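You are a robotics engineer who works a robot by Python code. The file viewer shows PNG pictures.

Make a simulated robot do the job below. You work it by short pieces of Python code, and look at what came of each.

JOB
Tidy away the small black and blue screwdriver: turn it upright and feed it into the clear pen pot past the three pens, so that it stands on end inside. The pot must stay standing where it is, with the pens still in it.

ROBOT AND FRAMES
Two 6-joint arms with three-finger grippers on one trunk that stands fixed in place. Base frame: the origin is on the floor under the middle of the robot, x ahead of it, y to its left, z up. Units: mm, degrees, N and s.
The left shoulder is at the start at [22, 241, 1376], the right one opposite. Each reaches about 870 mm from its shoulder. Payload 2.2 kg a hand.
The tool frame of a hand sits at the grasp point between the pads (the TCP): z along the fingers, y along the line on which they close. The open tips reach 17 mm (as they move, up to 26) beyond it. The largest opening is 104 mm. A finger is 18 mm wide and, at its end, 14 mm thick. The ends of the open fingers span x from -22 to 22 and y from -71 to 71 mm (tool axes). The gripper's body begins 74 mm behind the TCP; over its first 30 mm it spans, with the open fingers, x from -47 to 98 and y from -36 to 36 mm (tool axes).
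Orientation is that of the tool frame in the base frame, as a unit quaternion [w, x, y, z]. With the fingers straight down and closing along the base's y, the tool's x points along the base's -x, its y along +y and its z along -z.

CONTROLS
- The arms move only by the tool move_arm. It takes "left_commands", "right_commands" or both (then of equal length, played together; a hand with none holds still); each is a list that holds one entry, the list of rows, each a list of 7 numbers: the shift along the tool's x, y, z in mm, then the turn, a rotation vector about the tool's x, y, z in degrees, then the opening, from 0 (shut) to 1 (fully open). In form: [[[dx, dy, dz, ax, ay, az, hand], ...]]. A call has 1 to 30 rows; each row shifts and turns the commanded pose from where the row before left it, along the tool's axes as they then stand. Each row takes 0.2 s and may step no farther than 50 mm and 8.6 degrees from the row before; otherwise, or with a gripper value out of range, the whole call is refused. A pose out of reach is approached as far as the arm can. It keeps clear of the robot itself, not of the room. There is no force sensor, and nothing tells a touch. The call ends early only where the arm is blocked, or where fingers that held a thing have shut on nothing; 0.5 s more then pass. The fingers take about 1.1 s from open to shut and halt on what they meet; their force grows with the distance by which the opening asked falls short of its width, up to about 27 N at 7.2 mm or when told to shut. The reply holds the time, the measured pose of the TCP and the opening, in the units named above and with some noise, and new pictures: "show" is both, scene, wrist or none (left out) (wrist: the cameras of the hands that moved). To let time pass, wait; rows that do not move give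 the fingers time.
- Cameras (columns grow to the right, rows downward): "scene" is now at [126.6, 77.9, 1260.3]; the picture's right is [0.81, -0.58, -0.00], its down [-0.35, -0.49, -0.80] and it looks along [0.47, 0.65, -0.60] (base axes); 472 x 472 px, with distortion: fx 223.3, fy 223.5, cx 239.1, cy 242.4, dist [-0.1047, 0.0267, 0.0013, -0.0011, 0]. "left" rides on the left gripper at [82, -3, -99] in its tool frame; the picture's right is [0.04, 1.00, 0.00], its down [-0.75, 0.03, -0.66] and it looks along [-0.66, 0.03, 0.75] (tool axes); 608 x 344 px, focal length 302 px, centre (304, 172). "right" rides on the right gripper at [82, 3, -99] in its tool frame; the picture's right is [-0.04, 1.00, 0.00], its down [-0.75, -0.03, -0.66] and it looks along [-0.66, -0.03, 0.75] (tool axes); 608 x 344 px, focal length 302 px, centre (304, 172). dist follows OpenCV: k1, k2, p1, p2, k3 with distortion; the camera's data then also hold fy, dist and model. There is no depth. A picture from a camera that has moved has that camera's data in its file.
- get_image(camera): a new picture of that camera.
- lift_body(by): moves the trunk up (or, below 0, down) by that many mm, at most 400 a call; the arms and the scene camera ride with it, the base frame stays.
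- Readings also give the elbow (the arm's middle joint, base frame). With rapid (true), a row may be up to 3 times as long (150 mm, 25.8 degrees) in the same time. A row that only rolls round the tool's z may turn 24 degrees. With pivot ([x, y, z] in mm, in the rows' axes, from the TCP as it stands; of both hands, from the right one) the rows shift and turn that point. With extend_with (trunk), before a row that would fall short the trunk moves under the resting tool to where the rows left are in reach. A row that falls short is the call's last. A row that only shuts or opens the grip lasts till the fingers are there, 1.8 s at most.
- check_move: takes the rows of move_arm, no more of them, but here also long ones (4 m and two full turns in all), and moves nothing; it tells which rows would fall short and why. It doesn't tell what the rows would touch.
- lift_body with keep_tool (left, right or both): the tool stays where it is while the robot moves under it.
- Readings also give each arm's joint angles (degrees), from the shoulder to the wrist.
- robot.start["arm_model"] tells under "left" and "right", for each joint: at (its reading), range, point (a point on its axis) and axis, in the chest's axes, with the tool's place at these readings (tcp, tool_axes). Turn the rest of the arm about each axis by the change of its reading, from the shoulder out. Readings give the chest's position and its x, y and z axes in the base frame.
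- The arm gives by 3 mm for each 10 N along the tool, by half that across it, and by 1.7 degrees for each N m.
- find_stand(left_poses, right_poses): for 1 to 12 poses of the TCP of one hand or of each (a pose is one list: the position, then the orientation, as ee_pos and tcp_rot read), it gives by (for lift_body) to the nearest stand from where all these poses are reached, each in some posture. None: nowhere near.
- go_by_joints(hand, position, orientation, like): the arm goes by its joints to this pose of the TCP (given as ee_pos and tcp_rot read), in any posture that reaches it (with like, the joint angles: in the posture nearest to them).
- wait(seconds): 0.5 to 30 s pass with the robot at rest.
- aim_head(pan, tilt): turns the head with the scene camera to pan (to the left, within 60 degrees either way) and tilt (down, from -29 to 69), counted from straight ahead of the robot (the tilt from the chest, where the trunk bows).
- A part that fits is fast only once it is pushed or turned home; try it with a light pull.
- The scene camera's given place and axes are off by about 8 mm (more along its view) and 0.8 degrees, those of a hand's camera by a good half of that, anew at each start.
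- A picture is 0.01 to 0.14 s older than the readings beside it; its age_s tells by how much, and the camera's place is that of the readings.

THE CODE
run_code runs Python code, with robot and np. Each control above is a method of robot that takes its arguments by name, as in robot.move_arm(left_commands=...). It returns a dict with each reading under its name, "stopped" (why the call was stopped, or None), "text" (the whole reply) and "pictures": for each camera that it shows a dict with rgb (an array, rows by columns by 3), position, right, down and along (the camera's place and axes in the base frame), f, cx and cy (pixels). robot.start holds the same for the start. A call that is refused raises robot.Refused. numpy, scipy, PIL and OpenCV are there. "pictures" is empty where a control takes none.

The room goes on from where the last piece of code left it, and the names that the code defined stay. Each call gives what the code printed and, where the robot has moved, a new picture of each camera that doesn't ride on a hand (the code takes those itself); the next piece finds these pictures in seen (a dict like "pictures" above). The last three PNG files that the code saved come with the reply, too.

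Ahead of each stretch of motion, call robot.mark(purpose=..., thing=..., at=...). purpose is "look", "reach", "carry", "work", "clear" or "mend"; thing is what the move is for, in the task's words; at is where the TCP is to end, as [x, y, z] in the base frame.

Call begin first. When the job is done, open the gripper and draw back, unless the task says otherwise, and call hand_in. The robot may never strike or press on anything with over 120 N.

Request:
begin()

```text
The code runs in /workdir/runs/start0.
time: 0.0
left_ee_pos: [386.4, 516.5, 995.1]
left_tcp_rot: [0.0, 0.0, 1.0, 0.0]
left_finger_gap: 104.1
left_joint angles: [5.2, 54.4, 0.0, 96.2, 55.0, -98.4, 5.1]
left_elbow: [69.9, 518.0, 1181.5]
right_ee_pos: [627.8, -241.0, 985.7]
right_tcp_rot: [0.0, 0.0, 1.0, -0.001]
right_finger_gap: 104.0
right_joint angles: [52.1, 0.0, 0.0, 45.9, 0.0, -97.6, 0.0]
right_elbow: [311.3, -239.6, 1187.7]
trunk travel left (down, up): [-568.0, 174.0]
chest position: [2.5, 0.3, 1376.6]
chest axes: [[1.0, 0.0, -0.008], [0.0, 1.0, -0.0002], [0.008, 0.0002, 1.0]]
head pan, tilt: [54.4, 36.7]
at 0 s; pictures: scene
```

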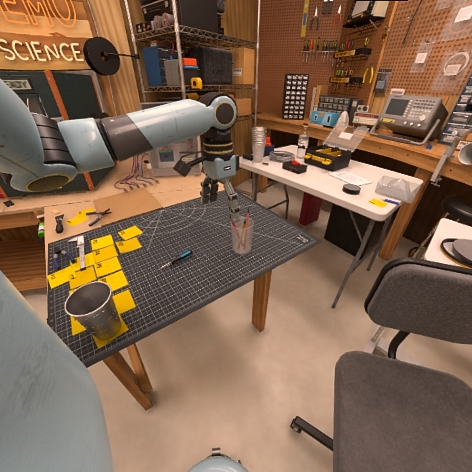

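```python
import numpy as np, cv2, json
from PIL import Image
s=robot.start
print({k:(v if k not in('pictures','text') else None) for k,v in s.items()})
pics={}
for c in ['scene','left','right']:
    r=robot.get_image(camera=c)
    p=r['pictures'][c]
    pics[c]=p
    print(c,{k:v for k,v in p.items() if k!='rgb'})
def save(p,name,box=None,sc=2):
    im=Image.fromarray(p['rgb'] if isinstance(p,dict) else p)
    if box: im=im.crop(box)
    im=im.resize((int(im.width*sc),int(im.height*sc)),Image.BICUBIC)
    im.save(name)
save(pics['scene'],'a.png',(120,150,320,310),6)
save(pics['left'],'b.png')
save(pics['scene'],'c.png',None,2.5)
```

```text
{'stopped': None, 'text': None, 'time': 0.0, 'left_ee_pos': [386.4, 516.5, 995.1], 'left_tcp_rot': [0.0, 0.0, 1.0, 0.0], 'left_finger_gap': 104.1, 'left_joint angles': [5.2, 54.4, 0.0, 96.2, 55.0, -98.4, 5.1], 'left_elbow': [69.9, 518.0, 1181.5], 'right_ee_pos': [627.8, -241.0, 985.7], 'right_tcp_rot': [0.0, 0.0, 1.0, -0.001], 'right_finger_gap': 104.0, 'right_joint angles': [52.1, 0.0, 0.0, 45.9, 0.0, -97.6, 0.0], 'right_elbow': [311.3, -239.6, 1187.7], 'trunk travel left (down, up)': [-568.0, 174.0], 'chest position': [2.5, 0.3, 1376.6], 'chest axes': [[1.0, 0.0, -0.008], [0.0, 1.0, -0.0002], [0.008, 0.0002, 1.0]], 'head pan, tilt': [54.4, 36.7], 'pictures': None, 'arm_model': {'left': {'at': [5.21, 54.42, 0.0, 96.22, 55.01, -98.37, 5.1], 'range': [[-66.0, 170.0], [-23.0, 147.0], [0.0, 0.0], [2.0, 144.0], [-164.0, 164.0], [-115.0, 115.0], [-172.0, 172.0]], 'point': [[19.5, 170.0, 0.3], [19.5, 241.0, 0.3], [24.9, 324.7, -59.4], [68.0, 520.1, -195.7], [172.6, 535.8, -197.4], [384.7, 516.8, -164.3], [385.1, 516.8, -219.3]], 'axis': [[0.0, -1.0, -0.0002], [0.9958, 0.0, 0.0913], [0.0, 0.0, 0.0], [0.0742, -0.5817, -0.81], [-0.9842, 0.0881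, -0.1535], [-0.089, -0.996, -0.0009], [-0.008, -0.0001, 1.0]], 'slides': [False, False, False, False, False, False, False], 'tcp': [386.4, 516.8, -376.5], 'tool_axes': [[-1.0, 0.0001, -0.008], [0.0001, 1.0, 0.0001], [0.008, 0.0001, -1.0]]}, 'right': {'at': [52.06, 0.0, 0.0, 45.93, 0.0, -97.56, 0.0], 'range': [[-66.0, 170.0], [-23.0, 147.0], [0.0, 0.0], [2.0, 144.0], [-164.0, 164.0], [-115.0, 115.0], [-172.0, 172.0]], 'point': [[19.5, -170.4, 0.2], [19.5, -241.4, 0.2], [100.7, -241.4, -63.1], [308.9, -241.4, -186.7], [413.5, -241.4, -202.7], [626.9, -241.4, -172.6], [627.3, -241.4, -227.6]], 'axis': [[0.0, -1.0, -0.0002], [-0.6145, 0.0001, -0.789], [0.0, 0.0, 0.0], [0.0, -1.0, -0.0002], [0.9902, 0.0, 0.1394], [0.0, -1.0, -0.0001], [0.0079, 0.0001, -1.0]], 'slides': [False, False, False, False, False, False, False], 'tcp': [628.5, -241.4, -384.8], 'tool_axes': [[-1.0, 0.0, -0.0079], [0.0, 1.0, 0.0001], [0.0079, 0.0001, -1.0]]}}}
scene {'position': array([ 126.6,   77.9, 1260.3]), 'right': array([ 8.133e-01, -5.819e-01, -2.000e-04]), 'down': array([-0.3484, -0.4866, -0.8011]), 'along': array([ 0.466 ,  0.6516, -0.5985]), 'f': 223.3, 'cx': 239.1, 'cy': 242.4, 'fy': 223.5, 'dist': array([-0.1047,  0.0267,  0.0013, -0.0011,  0.    ]), 'model': 'radial', 'age_s': 0.035}
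left {'position': array([ 304.6,  515.2, 1094.6]), 'right': array([-4.050e-02,  9.992e-01, -4.000e-04]), 'down': array([0.7544, 0.0309, 0.6558]), 'along': array([ 0.6553,  0.0264, -0.755 ]), 'f': 302.2, 'cx': 304.0, 'cy': 172.0, 'age_s': 0.044}
right {'position': array([ 546.5, -237.9, 1086. ]), 'right': array([4.030e-02, 9.992e-01, 2.000e-04]), 'down': array([ 0.753 , -0.0305,  0.6572]), 'along': array([ 0.6567, -0.0263, -0.7537]), 'f': 302.2, 'cx': 304.0, 'cy': 172.0, 'age_s': 0.032}
at 0 s; pictures: a.png, b.png, c.png
```

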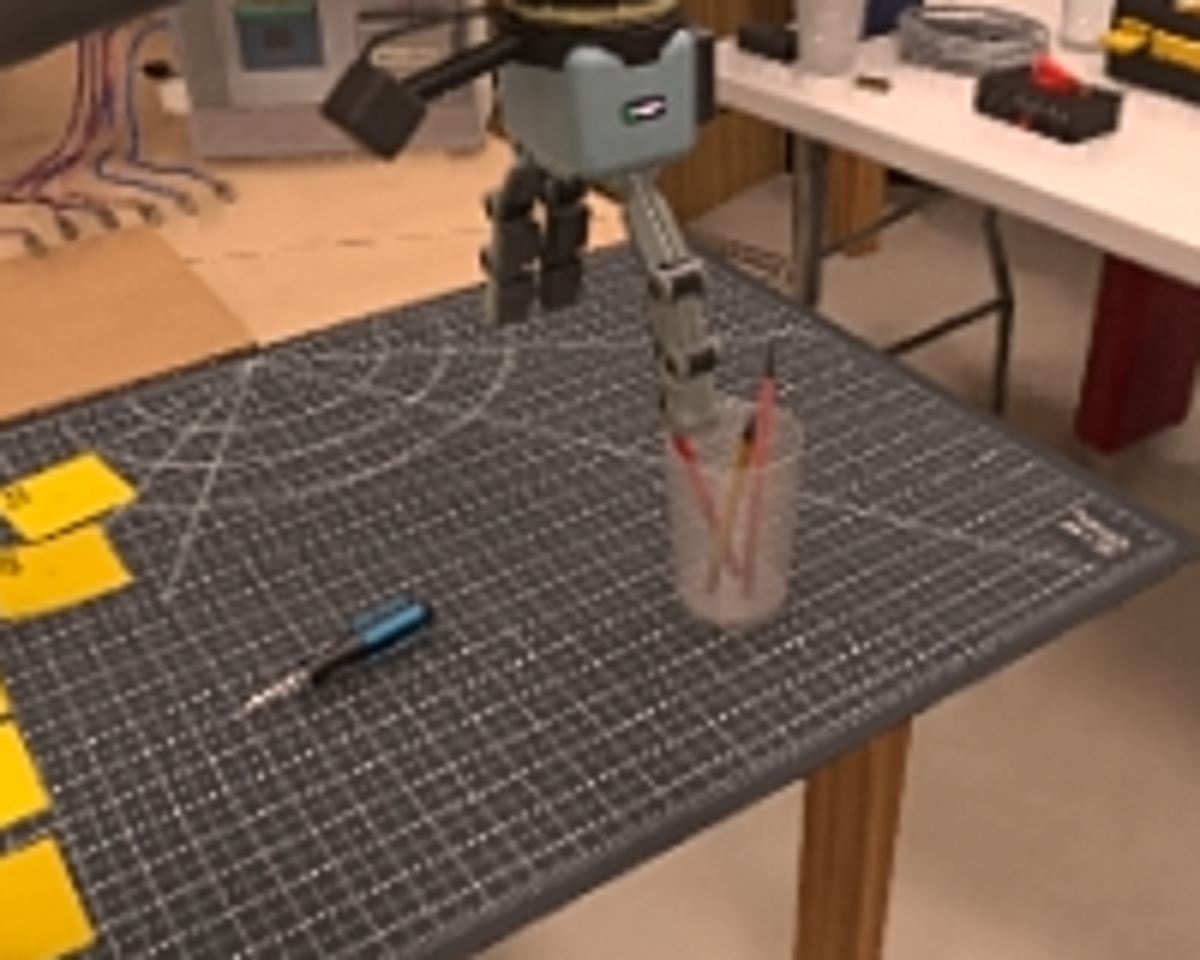

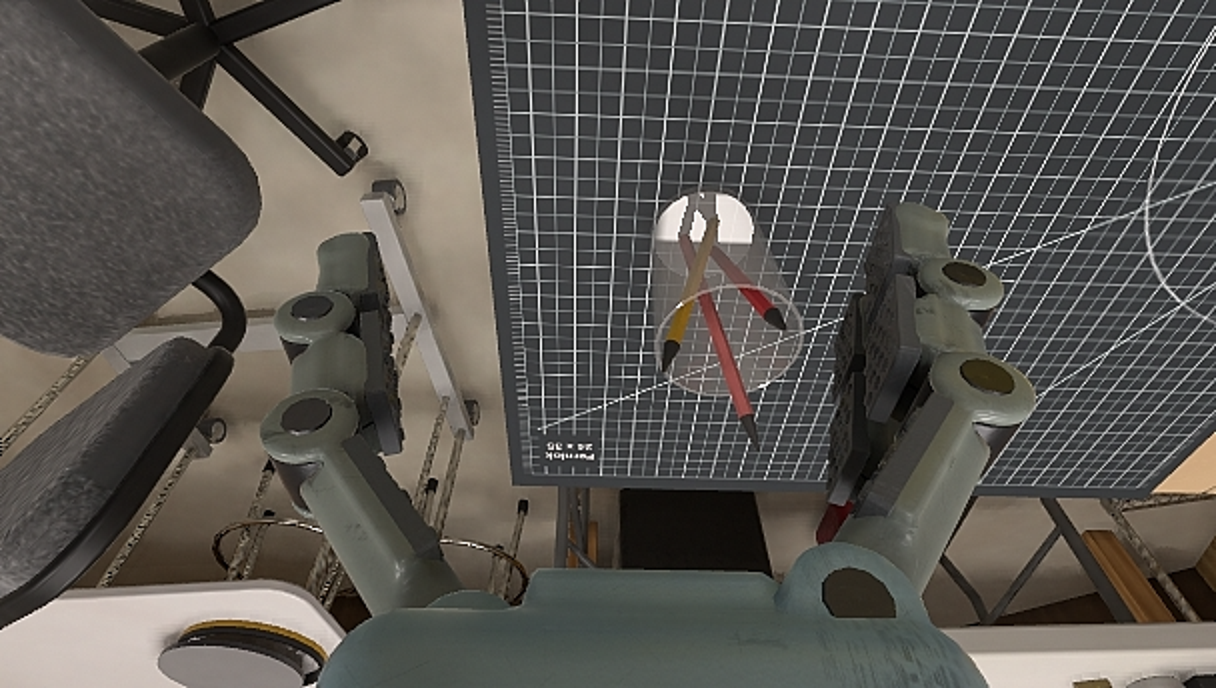

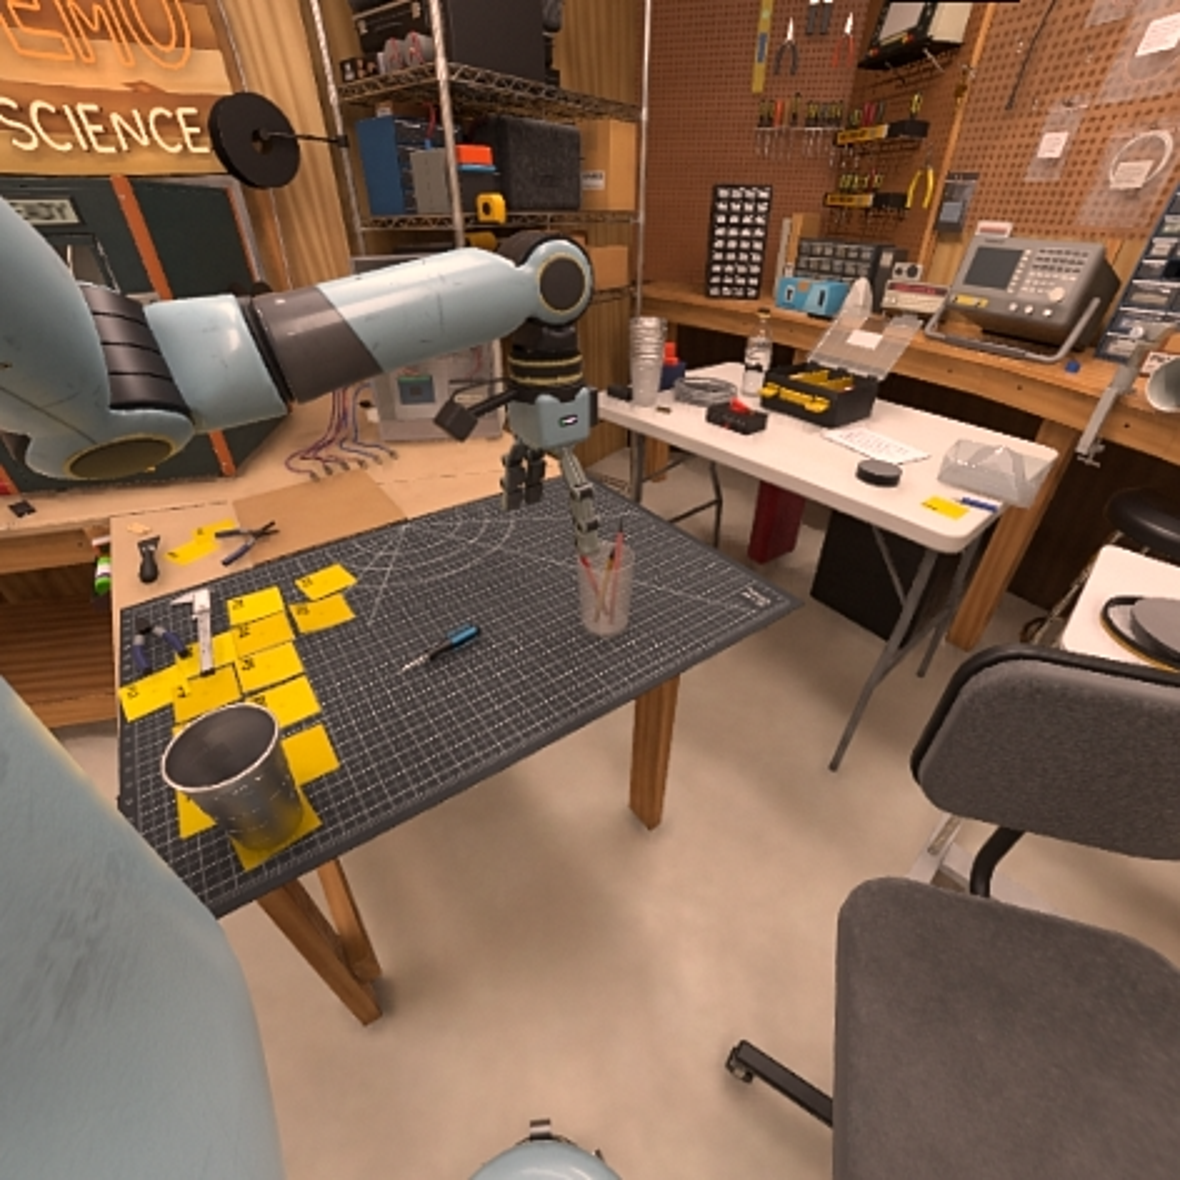

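```python
from scipy.spatial.transform import Rotation as R
def ray(p,u,v):
    fx=p['f'];fy=p.get('fy',fx)
    if 'dist' in p:
        K=np.array([[fx,0,p['cx']],[0,fy,p['cy']],[0,0,1.]])
        x,y=cv2.undistortPoints(np.array([[[u,v]]],float),K,np.array(p['dist'],float))[0,0]
    else:
        x=(u-p['cx'])/fx;y=(v-p['cy'])/fy
    d=np.array(p['along'])+x*np.array(p['right'])+y*np.array(p['down'])
    return np.array(p['position'],float),d/np.linalg.norm(d)
def proj(p,X):
    X=np.atleast_2d(np.array(X,float))-np.array(p['position'])
    c=np.stack([X@p['right'],X@p['down'],X@p['along']],1)
    fx=p['f'];fy=p.get('fy',fx)
    K=np.array([[fx,0,p['cx']],[0,fy,p['cy']],[0,0,1.]])
    uv,_=cv2.projectPoints(c,np.zeros(3),np.zeros(3),K,np.array(p.get('dist',np.zeros(5)),float))
    return uv[:,0]
def tri(*rs):
    A=np.zeros((3,3));b=np.zeros(3)
    for o,d in rs:
        M=np.eye(3)-np.outer(d,d);A+=M;b+=M@o
    X=np.linalg.solve(A,b)
    return X,[float(np.linalg.norm(np.cross(X-o,d))) for o,d in rs]
def onz(r,z):
    o,d=r;return o+d*(z-o[2])/d[2]
np.set_printoptions(precision=1,suppress=True)
S=pics['scene'];L=pics['left']
sa=lambda x,y: ray(S,120+x/6-.5,150+y/6-.5)
lb=lambda x,y: ray(L,x/2-.5,y/2-.5)
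print('mat corner',tri(sa(1198,548),lb(513,484)))
print('mat corner2',tri(sa(680,228),lb(1150,497)))
print('label',tri(sa(1093,532),lb(570,452)))
print('red tip',tri(sa(772,340),lb(757,450)))
print('yel tip',tri(sa(753,412),lb(665,373)))
print('base',tri(sa(733,595),lb(704,232)))
save(L,'a.png',(300,70,430,240),7)
save(S,'b.png',(220,195,265,265),16)
save(S,'c.png',(150,240,200,280),20)
```

```text
mat corner (array([762. , 446.9, 765.7]), [1.5559966408625847, 1.5559966408625567])
mat corner2 (array([ 780.3, 1057.2,  756.6]), [7.50475495995393, 7.504754959953853])
label (array([719.7, 498.3, 763.8]), [3.313039405762933, 3.313039405762999])
red tip (array([529.7, 594.4, 914.7]), [4.6377404470711925, 4.637740447071312])
yel tip (array([481.5, 545.8, 911.4]), [2.4311417482394795, 2.431141748239442])
base (array([497.2, 582. , 764.1]), [1.1853793043531553, 1.185379304353243])
at 0 s; pictures: a.png, b.png, c.png
```

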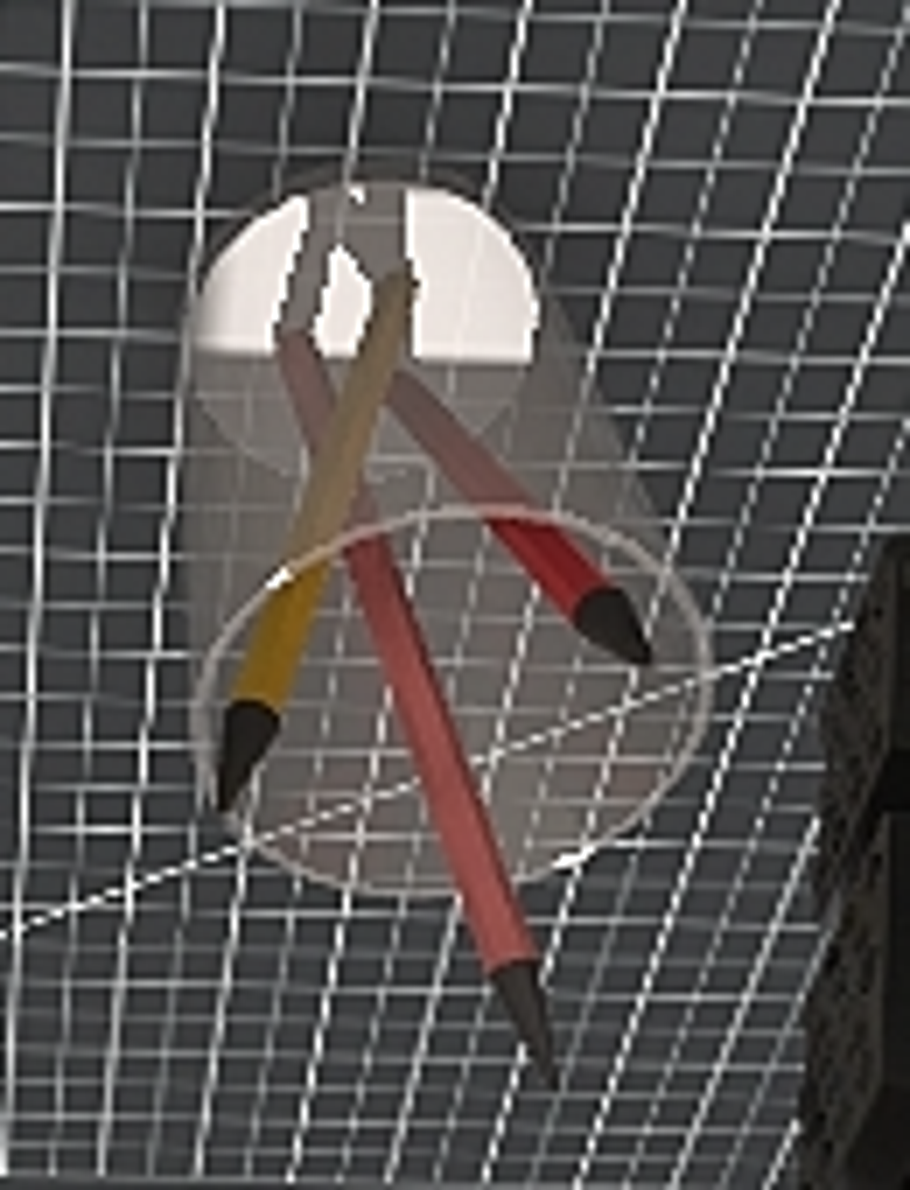

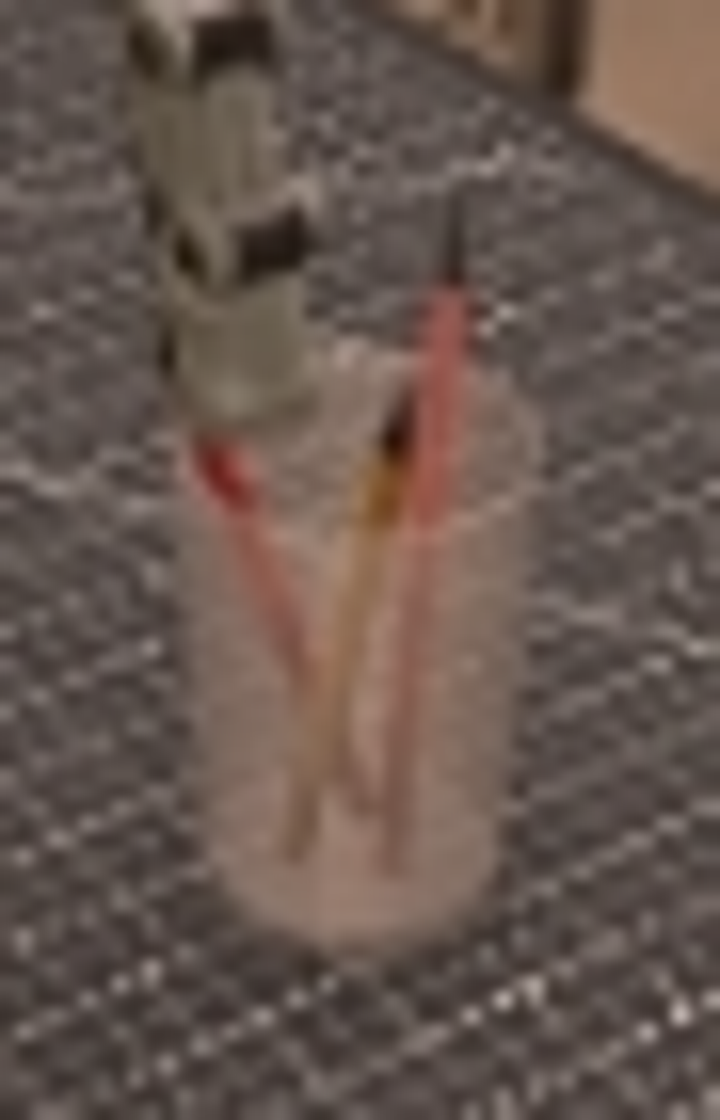

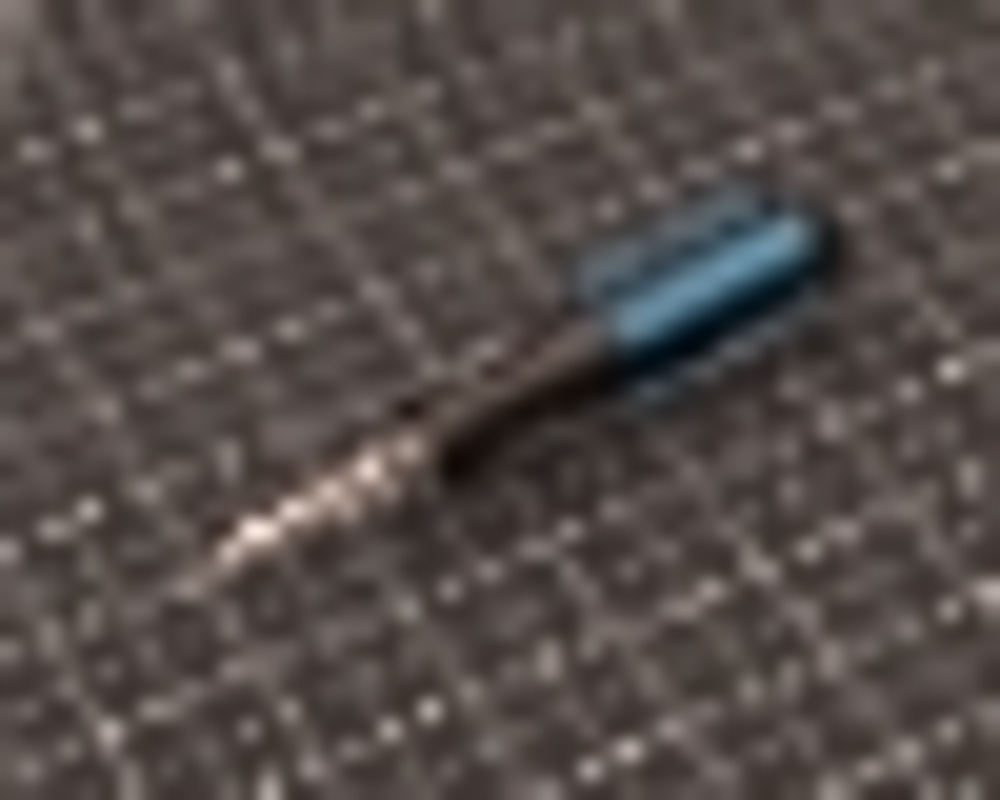

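```python
sc=lambda x,y: ray(S,150+x/20-.5,240+y/20-.5)
for n,(x,y),z in [('tip',(165,595),765),('collar',(425,440),768),('blue start',(605,320),770),('end',(830,230),770)]:
    print(n,onz(sc(x,y),z))
la=lambda x,y: ray(L,300+x/7-.5,70+y/7-.5)
sb=lambda x,y: ray(S,220+x/16-.5,195+y/16-.5)
def circ(P):
    P=np.array(P)[:,:2];A=np.c_[2*P,np.ones(len(P))];b=(P**2).sum(1)
    s=np.linalg.lstsq(A,b,rcond=None)[0];r=np.sqrt(s[2]+s[0]**2+s[1]**2)
    return s[:2],r,np.linalg.norm(P-s[:2],axis=1)-r
rim=[(200,720),(225,635),(280,580),(380,527),(480,510),(580,522),(670,580),(706,670),(670,780),(570,860),(430,893),(300,873),(225,815)]
for z in [870,880,890,900]:
    print(z,circ([onz(la(*q),z) for q in rim]))
    print('  scene',circ([onz(sb(*q),z) for q in [(175,450),(250,520),(370,538),(470,515),(540,440),(500,375),(350,345)]]))
base=[(195,330),(220,250),(290,195),(370,180),(450,195),(520,255),(540,320),(500,420),(400,475),(300,470),(220,415)]
for z in [760,765,770]:print(z,circ([onz(la(*q),z) for q in base]))
print('pink tip',tri(la(555,1090),sb(458,190)))
print('pink cone',tri(la(512,965),sb(450,288)))
print('pink bot',tri(la(293,335),sb(392,875)))
print('yel cone',tri(la(252,705),sb(392,455)))
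print('yel bot',tri(la(398,280),sb(293,860)))
print('red cone',tri(la(600,610),sb(205,445)))
print('red bot',tri(la(370,350),sb(365,815)))
# cup
ss=lambda x,y: ray(S,x/2.5-.5,y/2.5-.5)
print('cup base',onz(ss(268,820),762))
for z in (860,880,900): print(z,onz(ss(220,747),z))
```

```text
tip [214.3 652.5 765. ]
collar [262.8 660.2 768. ]
blue start [299.6 669.2 770. ]
end [342.1 668.9 770. ]
870 (array([497.1, 581.8]), np.float64(35.56342501555828), array([-0.5,  0.1, -0.3, -0.1,  0. ,  0.4,  0.1, -0.2, -0.1, -0. , -0.3,
        0.5,  0.3]))
  scene (array([504.9, 591. ]), np.float64(38.49493157246697), array([-0.2,  0.5,  0.4, -0.8, -0.5,  1.2, -0.7]))
880 (array([488.5, 578.8]), np.float64(33.9800133942033), array([-0.5,  0.1, -0.2, -0.1,  0. ,  0.4,  0.1, -0.2, -0.1, -0. , -0.3,
        0.5,  0.3]))
  scene (array([495.2, 577.9]), np.float64(37.508640730232656), array([-0.2,  0.5,  0.4, -0.8, -0.5,  1.2, -0.7]))
890 (array([480. , 575.8]), np.float64(32.396601772854936), array([-0.5,  0.1, -0.2, -0.1,  0. ,  0.4,  0.1, -0.2, -0.1, -0. , -0.2,
        0.4,  0.3]))
  scene (array([485.5, 564.7]), np.float64(36.522349888001), array([-0.2,  0.5,  0.4, -0.8, -0.4,  1.1, -0.6]))
900 (array([471.4, 572.9]), np.float64(30.81319015150383), array([-0.4,  0.1, -0.2, -0.1,  0. ,  0.4,  0.1, -0.2, -0.1, -0. , -0.2,
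        0.4,  0.2]))
  scene (array([475.8, 551.6]), np.float64(35.536059045756666), array([-0.2,  0.5,  0.4, -0.7, -0.4,  1.1, -0.6]))
760 (array([501.2, 583.6]), np.float64(31.23136215889821), array([-0.3,  1.2,  0.9, -0.3, -0.9, -0.8,  0.1,  1.1,  0.5, -0.7, -0.9]))
765 (array([498.3, 582.6]), np.float64(30.764665175048446), array([-0.3,  1.2,  0.9, -0.3, -0.9, -0.8,  0.1,  1.1,  0.5, -0.7, -0.9]))
770 (array([495.4, 581.5]), np.float64(30.297968191207477), array([-0.3,  1.1,  0.9, -0.3, -0.8, -0.8,  0.1,  1.1,  0.5, -0.7, -0.9]))
pink tip (array([531. , 595.6, 913.7]), [3.97986724494203, 3.979867244942001])
pink cone (array([526.7, 592. , 894.3]), [3.553561964346354, 3.5535619643465997])
pink bot (array([497.3, 568.7, 770. ]), [1.531126190249102, 1.5311261902490043])
yel cone (array([480.7, 550. , 892.3]), [2.8217436851850866, 2.8217436851851807])
yel bot (array([483.8, 585.4, 770.7]), [0.16352947501599527, 0.16352947501602402])
red cone (array([470.2, 595.6, 878.4]), [0.5118620545317225, 0.5118620545315667])
red bot (array([497. , 580.9, 777.9]), [3.251617351098733, 3.2516173510987887])
cup base [ 29.8 522.7 762. ]
860 [ 24.8 542.9 860. ]
880 [ 29.9 519.7 880. ]
900 [ 35.  496.4 900. ]
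at 0 s; pictures: none, as the robot has not moved
```

```python
from scipy.optimize import least_squares
from scipy.spatial.transform import Slerp
M=robot.start['arm_model']['left']
CP=np.array(robot.start['chest position']);CA=np.array(robot.start['chest axes']).T
def fk(q,dz=0,full=False):
    Rm=np.eye(3);t=np.zeros(3);pts=[]
    for i in range(7):
        a=np.array(M['axis'][i]);p=np.array(M['point'][i])
        pts.append(Rm@p+t)
        if np.linalg.norm(a)<.5: continue
        Ri=R.from_rotvec(a/np.linalg.norm(a)*np.radians(q[i]-M['at'][i])).as_matrix()
        t=t+Rm@(p-Ri@p);Rm=Rm@Ri
    P=CP+[0,0,dz]+CA@(Rm@np.array(M['tcp'])+t);T=CA@Rm@np.array(M['tool_axes']).T
    if full: return P,T,[CP+[0,0,dz]+CA@p for p in pts]
    return P,T
q0=np.array(robot.start['left_joint angles'])
print(fk(q0))
idx=[0,1,3,4,5,6]
rg=np.array(M['range'])
def ik(P,T,q,dz=0):
    def f(x):
        qq=np.zeros(7);qq[idx]=x
        p,t=fk(qq,dz)
        return np.r_[p-P,R.from_matrix(t@T.T).as_rotvec()*300]
    s=least_squares(f,np.array(q)[idx])
    qq=np.zeros(7);qq[idx]=s.x
    return qq,np.linalg.norm(s.fun)
def ori(head,pitch,up=True):
    # pitch: degrees of the fingers below horizontal; up: camera side up / forward
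    h=np.radians(head);p=np.radians(pitch)
    z=np.array([np.cos(h)*np.cos(p),np.sin(h)*np.cos(p),-np.sin(p)])
    x=np.array([np.cos(h)*np.sin(p),np.sin(h)*np.sin(p),np.cos(p)])
    if not up:x=-x
    return np.c_[x,np.cross(z,x),z]
def sim(way,q,dz=0,n=6):
    for (P0,T0),(P1,T1) in zip(way[:-1],way[1:]):
        sl=Slerp([0,1],R.from_matrix([T0,T1]))
        for k in range(1,n*4+1):
            u=k/(n*4)
            P=np.array(P0)*(1-u)+np.array(P1)*u
            q,e=ik(P,sl(u).as_matrix(),q,dz)
            if k%4==0: print(P,q,round(e,1),'elbow',fk(q,dz,True)[2][3],'LIM' if ((q<rg[:,0]-.01)|(q>rg[:,1]+.01)).any() else '')
        print()
    return q
P0=np.array(robot.start['left_ee_pos']);T0=ori(0,90,False)
print('camera down')
sim([(P0,T0),([320,668,860],ori(7,90,False)),([320,668,788],ori(7,90,False)),([320,668,860],ori(7,90,False)),([497,600,1040],ori(20,0,False)),([497,600,900],ori(20,0,False))],q0,n=4)
```

```text
(array([385.7, 517. , 996.7]), array([[-1., -0., -0.],
       [-0.,  1., -0.],
       [ 0., -0., -1.]]))
camera down
[369.8 554.4 961.3] [  0.6  56.9   0.   90.   56.9 -90.1   1.7] 0.0 elbow [  52.9  528.7 1189.4] 
[353.2 592.2 927.5] [ -1.8  57.5   0.   82.2  58.  -83.6  -3.1] 0.0 elbow [  45.2  530.6 1191.1] 
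[336.6 630.1 893.8] [ -1.4  56.2   0.   72.4  57.9 -78.5  -9.6] 0.0 elbow [  46.2  526.4 1184.9] 
[320. 668. 860.] [  2.2  53.7   0.   59.6  56.8 -74.2 -18.1] 0.0 elbow [  58.7  517.8 1174.5] 

[320. 668. 842.] [  4.5  51.2   0.   55.6  54.5 -72.8 -20.5] 0.0 elbow [  67.4  508.9 1164.5] 
[320. 668. 824.] [  6.9  48.9   0.   51.   52.3 -71.2 -23.1] 0.0 elbow [  77.8  499.9 1156.1] 
[320. 668. 806.] [  9.8  46.7   0.   45.6  50.2 -69.1 -26. ] 0.0 elbow [  90.3  491.  1149.4] 
[320. 668. 788.] [ 13.3  44.6   0.   39.1  48.2 -66.5 -29.4] 0.0 elbow [ 106.2  482.  1145.1] 

[320. 668. 806.] [  9.8  46.7   0.   45.6  50.2 -69.1 -26. ] 0.0 elbow [  90.3  491.  1149.4] 
[320. 668. 824.] [  6.9  48.9   0.   51.   52.3 -71.2 -23.1] 0.0 elbow [  77.8  499.9 1156.1] 
[320. 668. 842.] [  4.5  51.2   0.   55.6  54.5 -72.8 -20.5] 0.0 elbow [  67.4  508.9 1164.5] 
[320. 668. 860.] [  2.2  53.7   0.   59.6  56.8 -74.2 -18.1] 0.0 elbow [  58.7  517.8 1174.5] 

[364.2 651.  905. ] [-18.   65.4   0.   80.   66.1 -45.3   1.3] 0.0 elbow [   5.7  553.2 1231.4] 
[408.5 634.  950. ] [-29.2  71.    0.   90.5  34.9 -20.3  42.3] 0.0 elbow [  -6.8  565.8 1264.6] 
[452.8 617.  995. ] [-24.6  61.8   0.   92.8 -29.  -18.9  95.6] 0.0 elbow [ -19.1  543.7 1216.9] 
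[ 497.  600. 1040.] [-12.8  47.2   0.   87.  -81.6 -23.2 131.7] 0.0 elbow [  -1.7  493.1 1142.8] 

[ 497.  600. 1005.] [ -9.8  42.1   0.   80.3 -98.2 -21.7 144. ] 0.0 elbow [   6.5  471.4 1120.8] 
[497. 600. 970.] [  -6.6   37.7    0.    72.5 -116.3  -22.3  158.3] 0.0 elbow [  19.   451.2 1103.6] 
[497. 600. 935.] [  -2.7   33.9    0.    63.2 -132.9  -25.3  171.7] 0.0 elbow [  36.7  432.7 1090.6] 
[497. 600. 900.] [   2.3   30.5    0.    51.7 -146.7  -30.6  182.4] 0.0 elbow [  61.9  415.6 1082.2] LIM
at 0 s; pictures: none, as the robot has not moved
```

```python
def wrap(a):return (a+180)%360-180
for dz in (0,-100,-200):
  for up in (True,):
    for h in range(-40,140,15):
        q,e=ik(np.array([497,595,905]),ori(h,5,up),[2,30,0,52,30,30,0],dz)
        q=wrap(q);q2=q.copy();q2[4]=wrap(q[4]+180);q2[5]*=-1;q2[6]=wrap(q[6]+180)
        print(dz,up,h,q,q2[4:],round(e,1),fk(q,dz,True)[2][3])
```

```text
0 True -40 [  28.3   41.8    0.    10.6  -50.5   82.5 -124.2] [129.5 -82.5  55.8] 60.5 [ 168.4  470.1 1164.8]
0 True -25 [  26.    39.7    0.    10.6  -40.    73.8 -126.9] [140.  -73.8  53.1] 25.8 [ 163.4  460.6 1151.9]
0 True -10 [  14.    37.8    0.    28.2  -23.5   55.5 -129. ] [156.5 -55.5  51. ] 0.0 [ 114.9  451.7 1120.2]
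0 True 5 [   1.5   36.2    0.    50.7    0.9   31.5 -144.3] [-179.1  -31.5   35.7] 0.0 [  57.4  444.  1100.4]
0 True 20 [ -1.5  32.4   0.   60.6  44.6  21.5 172.9] [-135.4  -21.5   -7.1] 0.0 [  42.7  425.1 1086.1]
0 True 35 [  0.4  27.2   0.   64.  -96.5 -28.1 -48.3] [ 83.5  28.1 131.7] 0.0 [  52.4  397.9 1071.4]
0 True 50 [  5.8  21.7   0.   61.8 -83.8 -41.2 -63.9] [ 96.2  41.2 116.1] 0.0 [  82.1  367.9 1062. ]
0 True 65 [ 14.2  17.    0.   53.5 -81.4 -55.  -67.6] [ 98.6  55.  112.4] 0.0 [ 129.5  341.4 1065.1]
0 True 80 [ 26.9  13.6   0.   35.6 -82.1 -67.8 -63.3] [ 97.9  67.8 116.7] 0.0 [ 198.1  322.  1091.8]
0 True 95 [ 42.7  12.2   0.   10.6 -80.4 -77.  -54.3] [ 99.6  77.  125.7] 18.4 [ 269.9  314.1 1148.9]
0 True 110 [ 45.6  12.4   0.   10.6 -71.9 -85.9 -56.5] [108.1  85.9 123.5] 52.7 [ 281.1  315.2 1162. ]
0 True 125 [ 48.1  13.3   0.   10.6 -64.1 -94.5 -56.6] [115.9  94.5 123.4] 88.1 [ 289.5  320.3 1174.5]
-100 True -40 [  34.7   46.3    0.    10.6  -53.7   88.9 -117.4] [126.3 -88.9  62.6] 14.0 [ 180.5  489.4 1097.8]
-100 True -25 [   8.4   48.7    0.    44.8  -30.1   60.3 -111.9] [149.9 -60.3  68.1] 0.0 [  83.3  499.2 1056.7]
-100 True -10 [  -5.9   50.5    0.    64.7   -9.6   34.1 -122.1] [170.4 -34.1  57.9] 0.0 [  28.3  506.1 1056.5]
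-100 True 5 [ -11.7   49.1    0.    77.2 -147.4  -16.1   18.3] [  32.6   16.1 -161.7] 0.0 [   4.7  500.8 1050.8]
-100 True 20 [-11.4  44.2   0.   84.6 -77.2 -19.1 -54.7] [102.8  19.1 125.3] 0.0 [   1.3  480.7 1029.9]
-100 True 35 [ -7.1  36.8   0.   87.4 -58.4 -33.5 -80.1] [121.6  33.5  99.9] 0.0 [  16.2  446.9 1000.4]
-100 True 50 [ -0.4  28.8   0.   85.6 -58.5 -47.7 -88.3] [121.5  47.7  91.7] 0.0 [ 48.3 406.7 975.7]
-100 True 65 [  8.   22.    0.   79.2 -63.8 -60.9 -90. ] [116.2  60.9  90. ] 0.0 [ 94.  370.  965.3]
-100 True 80 [ 17.8  17.3   0.   68.  -69.4 -73.4 -87.6] [110.6  73.4  92.4] 0.0 [149.  343.2 973.1]
-100 True 95 [ 30.   14.6   0.   50.3 -72.9 -84.9 -81.3] [107.1  84.9  98.7] 0.0 [ 212.6  327.6 1003. ]
-100 True 110 [ 52.4  13.4   0.   10.6 -73.9 -91.8 -63.2] [106.1  91.8 116.8] 5.6 [ 303.6  321.1 1095. ]
-100 True 125 [  54.7   14.4    0.    10.6  -67.5 -100.7  -63.2] [112.5 100.7 116.8] 43.9 [ 309.5  326.7 1107.2]
-200 True -40 [  16.4   56.1    0.    44.6  -38.3   76.3 -100. ] [141.7 -76.3  80. ] 0.0 [ 104.1  525.9 1000.9]
-200 True -25 [  -6.2   63.7    0.    67.2  -13.6   46.7 -107.4] [166.4 -46.7  72.6] 0.0 [  34.7  548.9 1022.2]
-200 True -10 [ -20.9   70.4    0.    82.6   28.3   25.2 -139.4] [-151.7  -25.2   40.6] 0.0 [   8.5  564.6 1058.6]
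-200 True 5 [-25.5  71.5   0.   93.6  94.5  21.5 157.7] [-85.5 -21.5 -22.3] 0.0 [   1.8  566.8 1065.7]
-200 True 20 [-20.   63.4   0.  100.6 -46.  -31.1 -68.2] [134.   31.1 111.8] 0.0 [  -3.1  548.2 1022.3]
-200 True 35 [-10.9  50.9   0.  103.4 -36.1 -45.3 -91.1] [143.9  45.3  88.9] 0.0 [  9.3 507.6 958.5]
-200 True 50 [  -1.4   38.3    0.   101.6  -40.8  -58.4 -101.8] [139.2  58.4  78.2] 0.0 [ 44.  454.2 906.7]
-200 True 65 [   8.1   28.2    0.    95.5  -51.   -69.5 -105.4] [129.   69.5  74.6] 0.0 [ 92.3 403.6 881.1]
-200 True 80 [  17.7   21.4    0.    85.4  -61.5  -79.7 -104.1] [118.5  79.7  75.9] 0.0 [145.6 366.4 880.5]
-200 True 95 [ 28.   17.5   0.   71.  -69.2 -90.1 -99.4] [110.8  90.1  80.6] 0.0 [200.5 344.7 900.8]
-200 True 110 [  40.5   15.9    0.    50.7  -73.2 -100.1  -90.9] [106.8 100.1  89.1] 0.0 [257.7 335.1 943.6]
-200 True 125 [  62.2   15.6    0.    10.6  -71.7 -105.7  -70.9] [108.3 105.7 109.1] 8.0 [ 327.6  333.4 1047.1]
at 0 s; pictures: none, as the robot has not moved
```

```python
def avg(cam,n=6):
    ps=[robot.get_image(camera=cam)['pictures'][cam] for _ in range(n)]
    p=dict(ps[0]);p['rgb']=np.mean([x['rgb'].astype(float) for x in ps],0).round().astype(np.uint8)
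    for k in('position','right','down','along'):p[k]=np.mean([x[k] for x in ps],0)
    return p
L0=avg('left');S0=avg('scene')
def rect(p,z,x0,x1,y0,y1,s=2):
    xs=np.arange(x0,x1,1/s);ys=np.arange(y1,y0,-1/s)
    X,Y=np.meshgrid(xs,ys)
    W=np.c_[X.ravel(),Y.ravel(),np.full(X.size,z)]
    uv=proj(p,W).astype(np.float32)
    uv[((W-p['position'])@p['along'])<1]=-10
    uv=uv.reshape(*X.shape,2)
    return cv2.remap(p['rgb'],uv[...,0],uv[...,1],cv2.INTER_CUBIC)
save(rect(L0,762,300,800,420,900,2.4),'a.png',None,1)
save(L0,'b.png',(130,100,230,240),8)
save(L0,'c.png',(400,85,520,260),7)
```

```text
at 0 s; pictures: a.png, b.png, c.png
```

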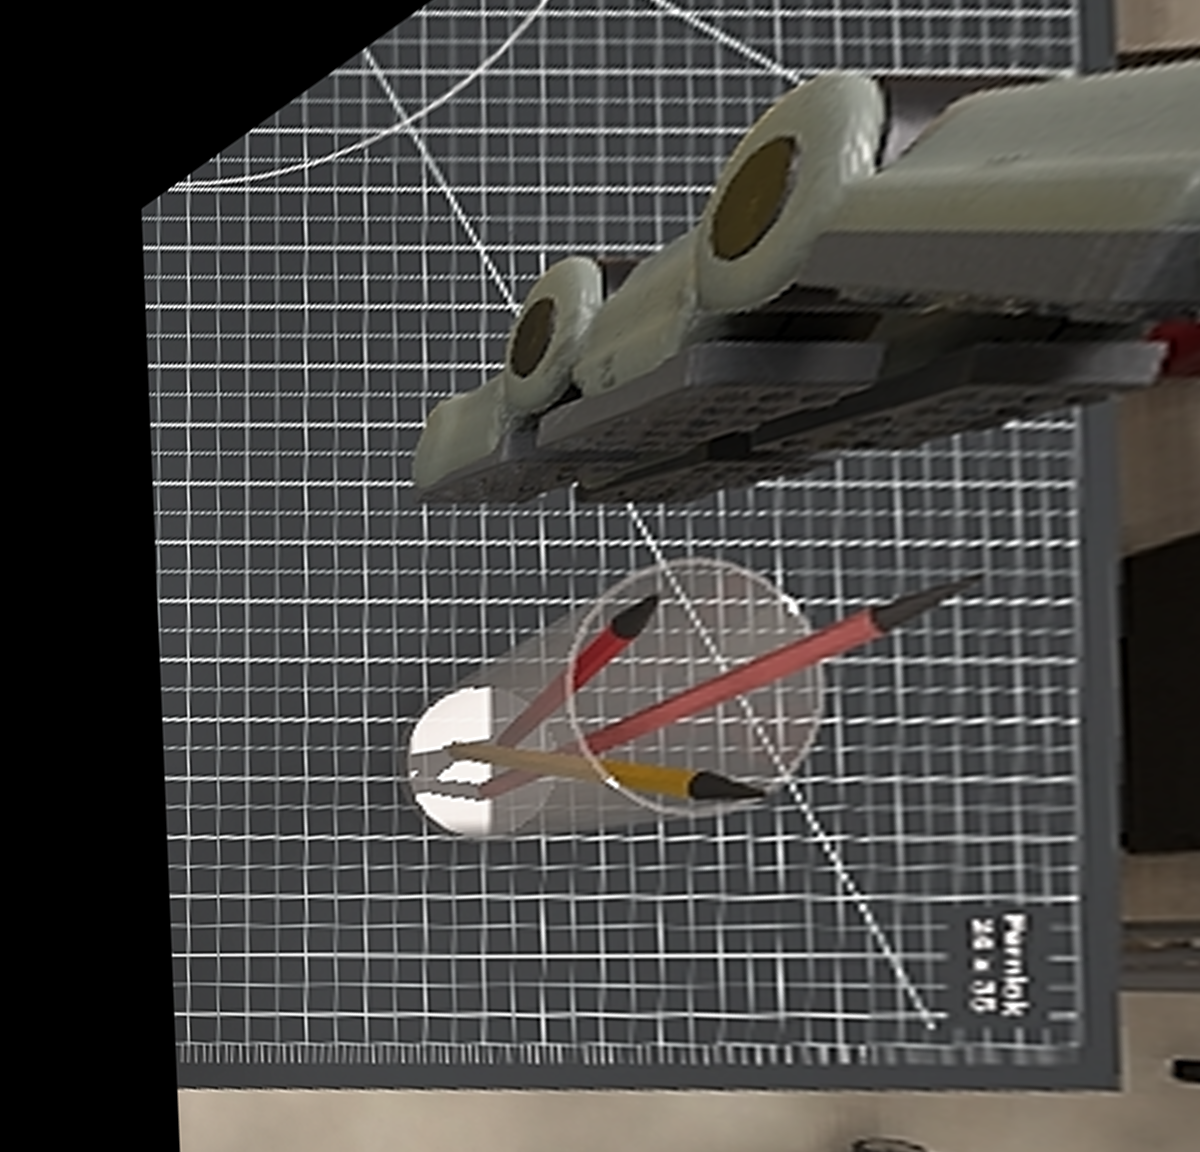

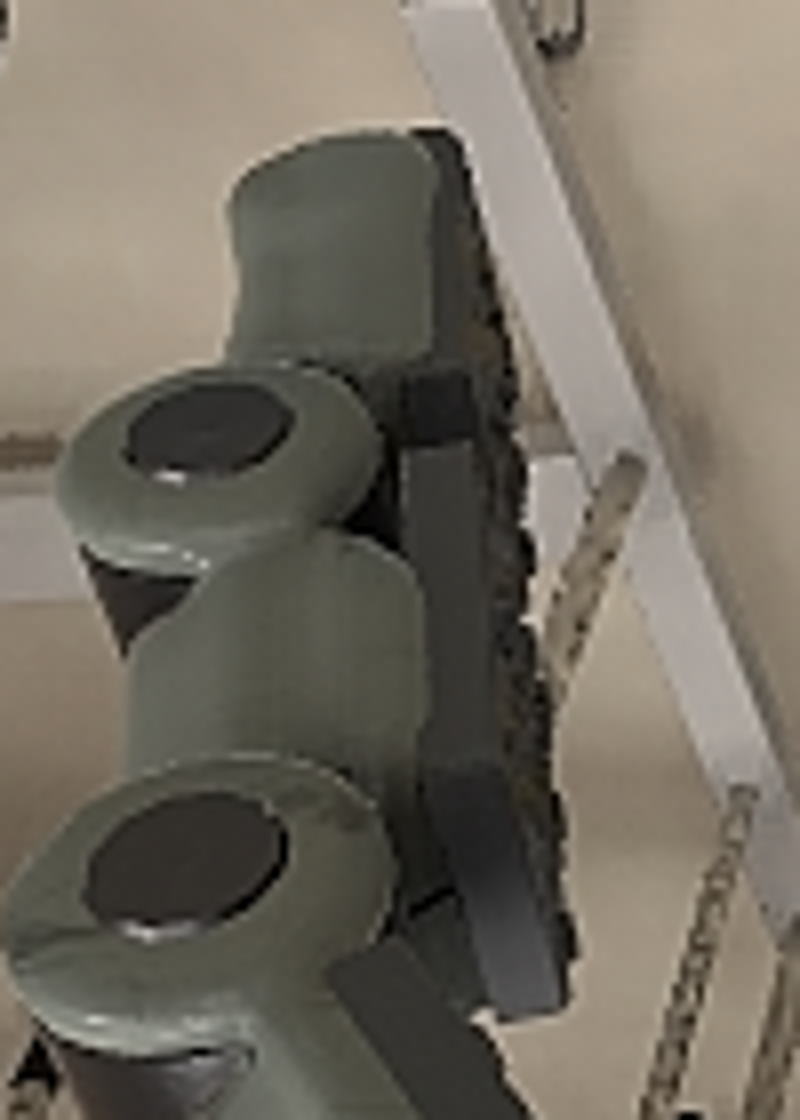

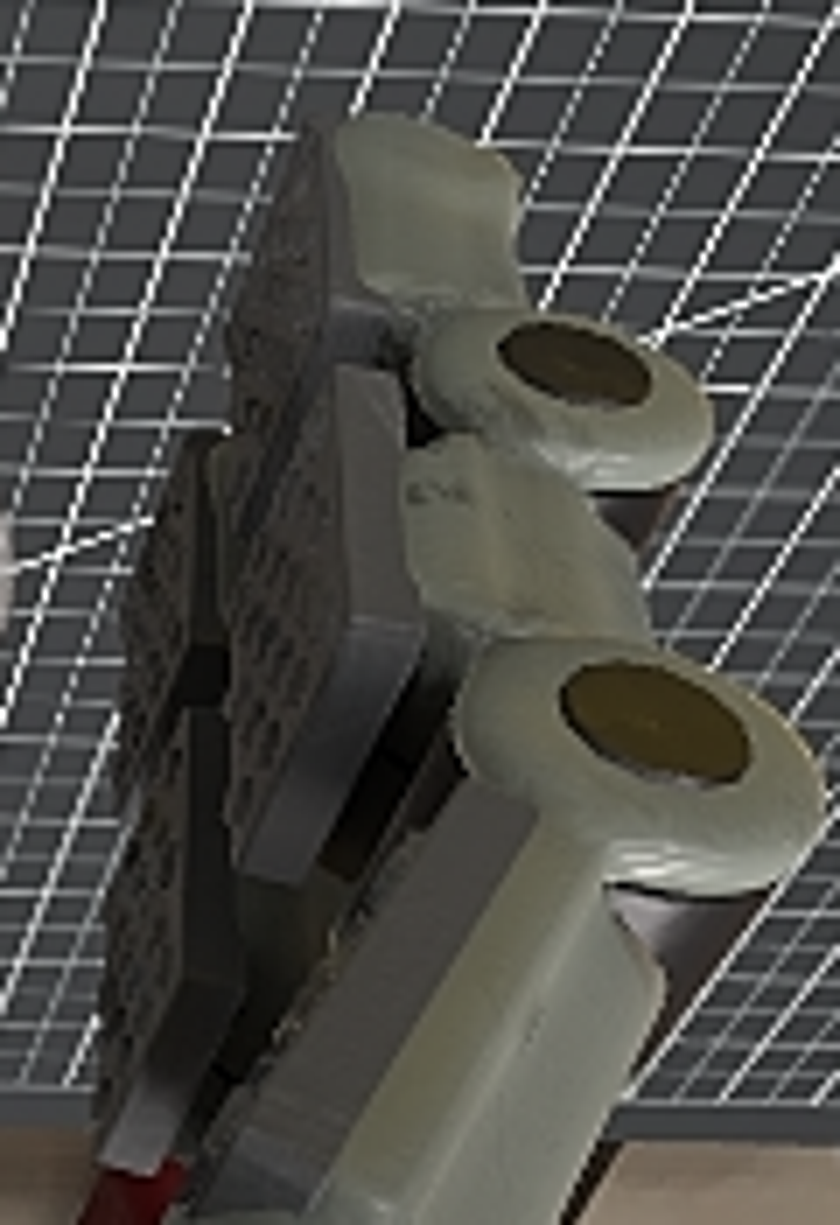

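```python
def pose(r):
    w,x,y,z=r['left_tcp_rot'];return np.array(r['left_ee_pos'],float),R.from_quat([x,y,z,w]).as_matrix()
def quat(T):
    x,y,z,w=R.from_matrix(T).as_quat();return [float(w),float(x),float(y),float(z)]
P0,T0=pose(robot.start)
for t in [(9,-52,17),(22,52,17),(-4,52,17)]:print(proj(L0,P0+T0@np.array(t)))
def rows_of(P,T,poses):
    rows=[]
    for p,t,g in poses:
        d=T.T@(np.array(p)-P);a=np.degrees(R.from_matrix(T.T@t).as_rotvec())
        rows.append([float(v) for v in (*d,*a,g)]);P=np.array(p,float);T=t
    return rows
def ease(n,a=0.15):
    u=(np.arange(n)+.5)/n;v=np.minimum(1,np.minimum(u,1-u)/a);return np.cumsum(v)/v.sum()
Pg=np.array([325,668,870.])
ps=[]
for u in ease(27):
    p=P0+(Pg-P0)*u; p[2]=P0[2]+(Pg[2]-P0[2])*u**2.2
    ps.append((p,R.from_euler('z',187*u,degrees=True).as_matrix()@T0,1-0.55*u))
rows=rows_of(P0,T0,ps)
print(np.abs(np.array(rows)).max(0))
print(robot.check_move(left_commands=[rows])['text'])
q=q0
for p,t,g in ps[::3]+ps[-1:]:
    q,e=ik(p,t,q);print(p,q,e.round(1))
```

```text
[[183.5 120.1]]
[[423.6 102.3]]
[[407.4 151.2]]
[ 7.1  7.1 10.5  0.   0.   8.1  1. ]
every row is in reach
[386.1 517.3 995.1] [  5.2  54.2   0.   96.   54.7 -98.3   5.9] 0.0
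[381.1 529.5 994.5] [  3.7  56.6   0.   95.1  56.9 -96.1  20.3] 0.0
[373.1 549.3 990.8] [  1.3  59.8   0.   93.1  59.9 -92.4  43.2] 0.0
[365.1 569.1 982.9] [ -1.   62.2   0.   90.5  62.2 -88.8  65.4] 0.0
[357.  588.9 970.4] [ -2.8  63.3   0.   87.2  63.4 -85.5  86.9] 0.0
[349.  608.8 953.1] [ -3.6  62.9   0.   82.9  63.5 -82.8 107.5] 0.0
[341.  628.6 930.7] [ -3.1  61.1   0.   77.3  62.4 -80.5 127.1] 0.0
[333.  648.4 902.9] [ -1.2  58.2   0.   70.2  60.2 -78.2 145.6] 0.0
[326.3 664.7 875.8] [  1.8  55.    0.   62.5  57.6 -75.9 160. ] 0.0
[325. 668. 870.] [  2.6  54.4   0.   60.6  57.1 -75.4 162.7] 0.0
at 0 s; pictures: scene
```

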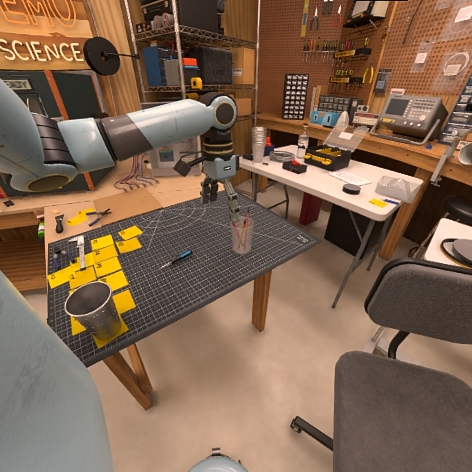

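```python
robot.mark(purpose="reach",thing="small black and blue screwdriver",at=[325,668,788])
r=robot.move_arm(left_commands=[rows]);print(r['text'])
L1=avg('left');S1=avg('scene');r1=r
save(L1,'a.png')
save(rect(L1,762,130,400,540,800,4),'b.png',None,1)
save(S1,'c.png',(120,170,280,300),6)
```

```text
time: 6.0
left_ee_pos: [324.7, 668.5, 870.5]
left_tcp_rot: [0.002, 0.998, 0.062, 0.001]
left_finger_gap: 48.6
left_joint angles: [2.0, 54.9, 0.0, 61.3, 58.0, -75.4, 163.1]
left_elbow: [57.9, 524.5, 1178.9]
right_ee_pos: [628.1, -240.9, 985.3]
right_tcp_rot: [0.0, 0.0, 1.0, -0.001]
right_finger_gap: 104.0
right_joint angles: [52.2, 0.0, 0.0, 45.6, 0.0, -97.4, 0.0]
right_elbow: [311.3, -239.6, 1187.7]
left joints allow a turn about the tool's z of: [330.0, -10.0]
trunk travel left (down, up): [-568.0, 174.0]
chest position: [2.4, 0.3, 1376.6]
chest axes: [[1.0, 0.0, -0.0079], [0.0, 1.0, -0.0002], [0.0079, 0.0002, 1.0]]
head pan, tilt: [54.4, 36.7]
at 6 s; pictures: scene, a.png, b.png, c.png
```

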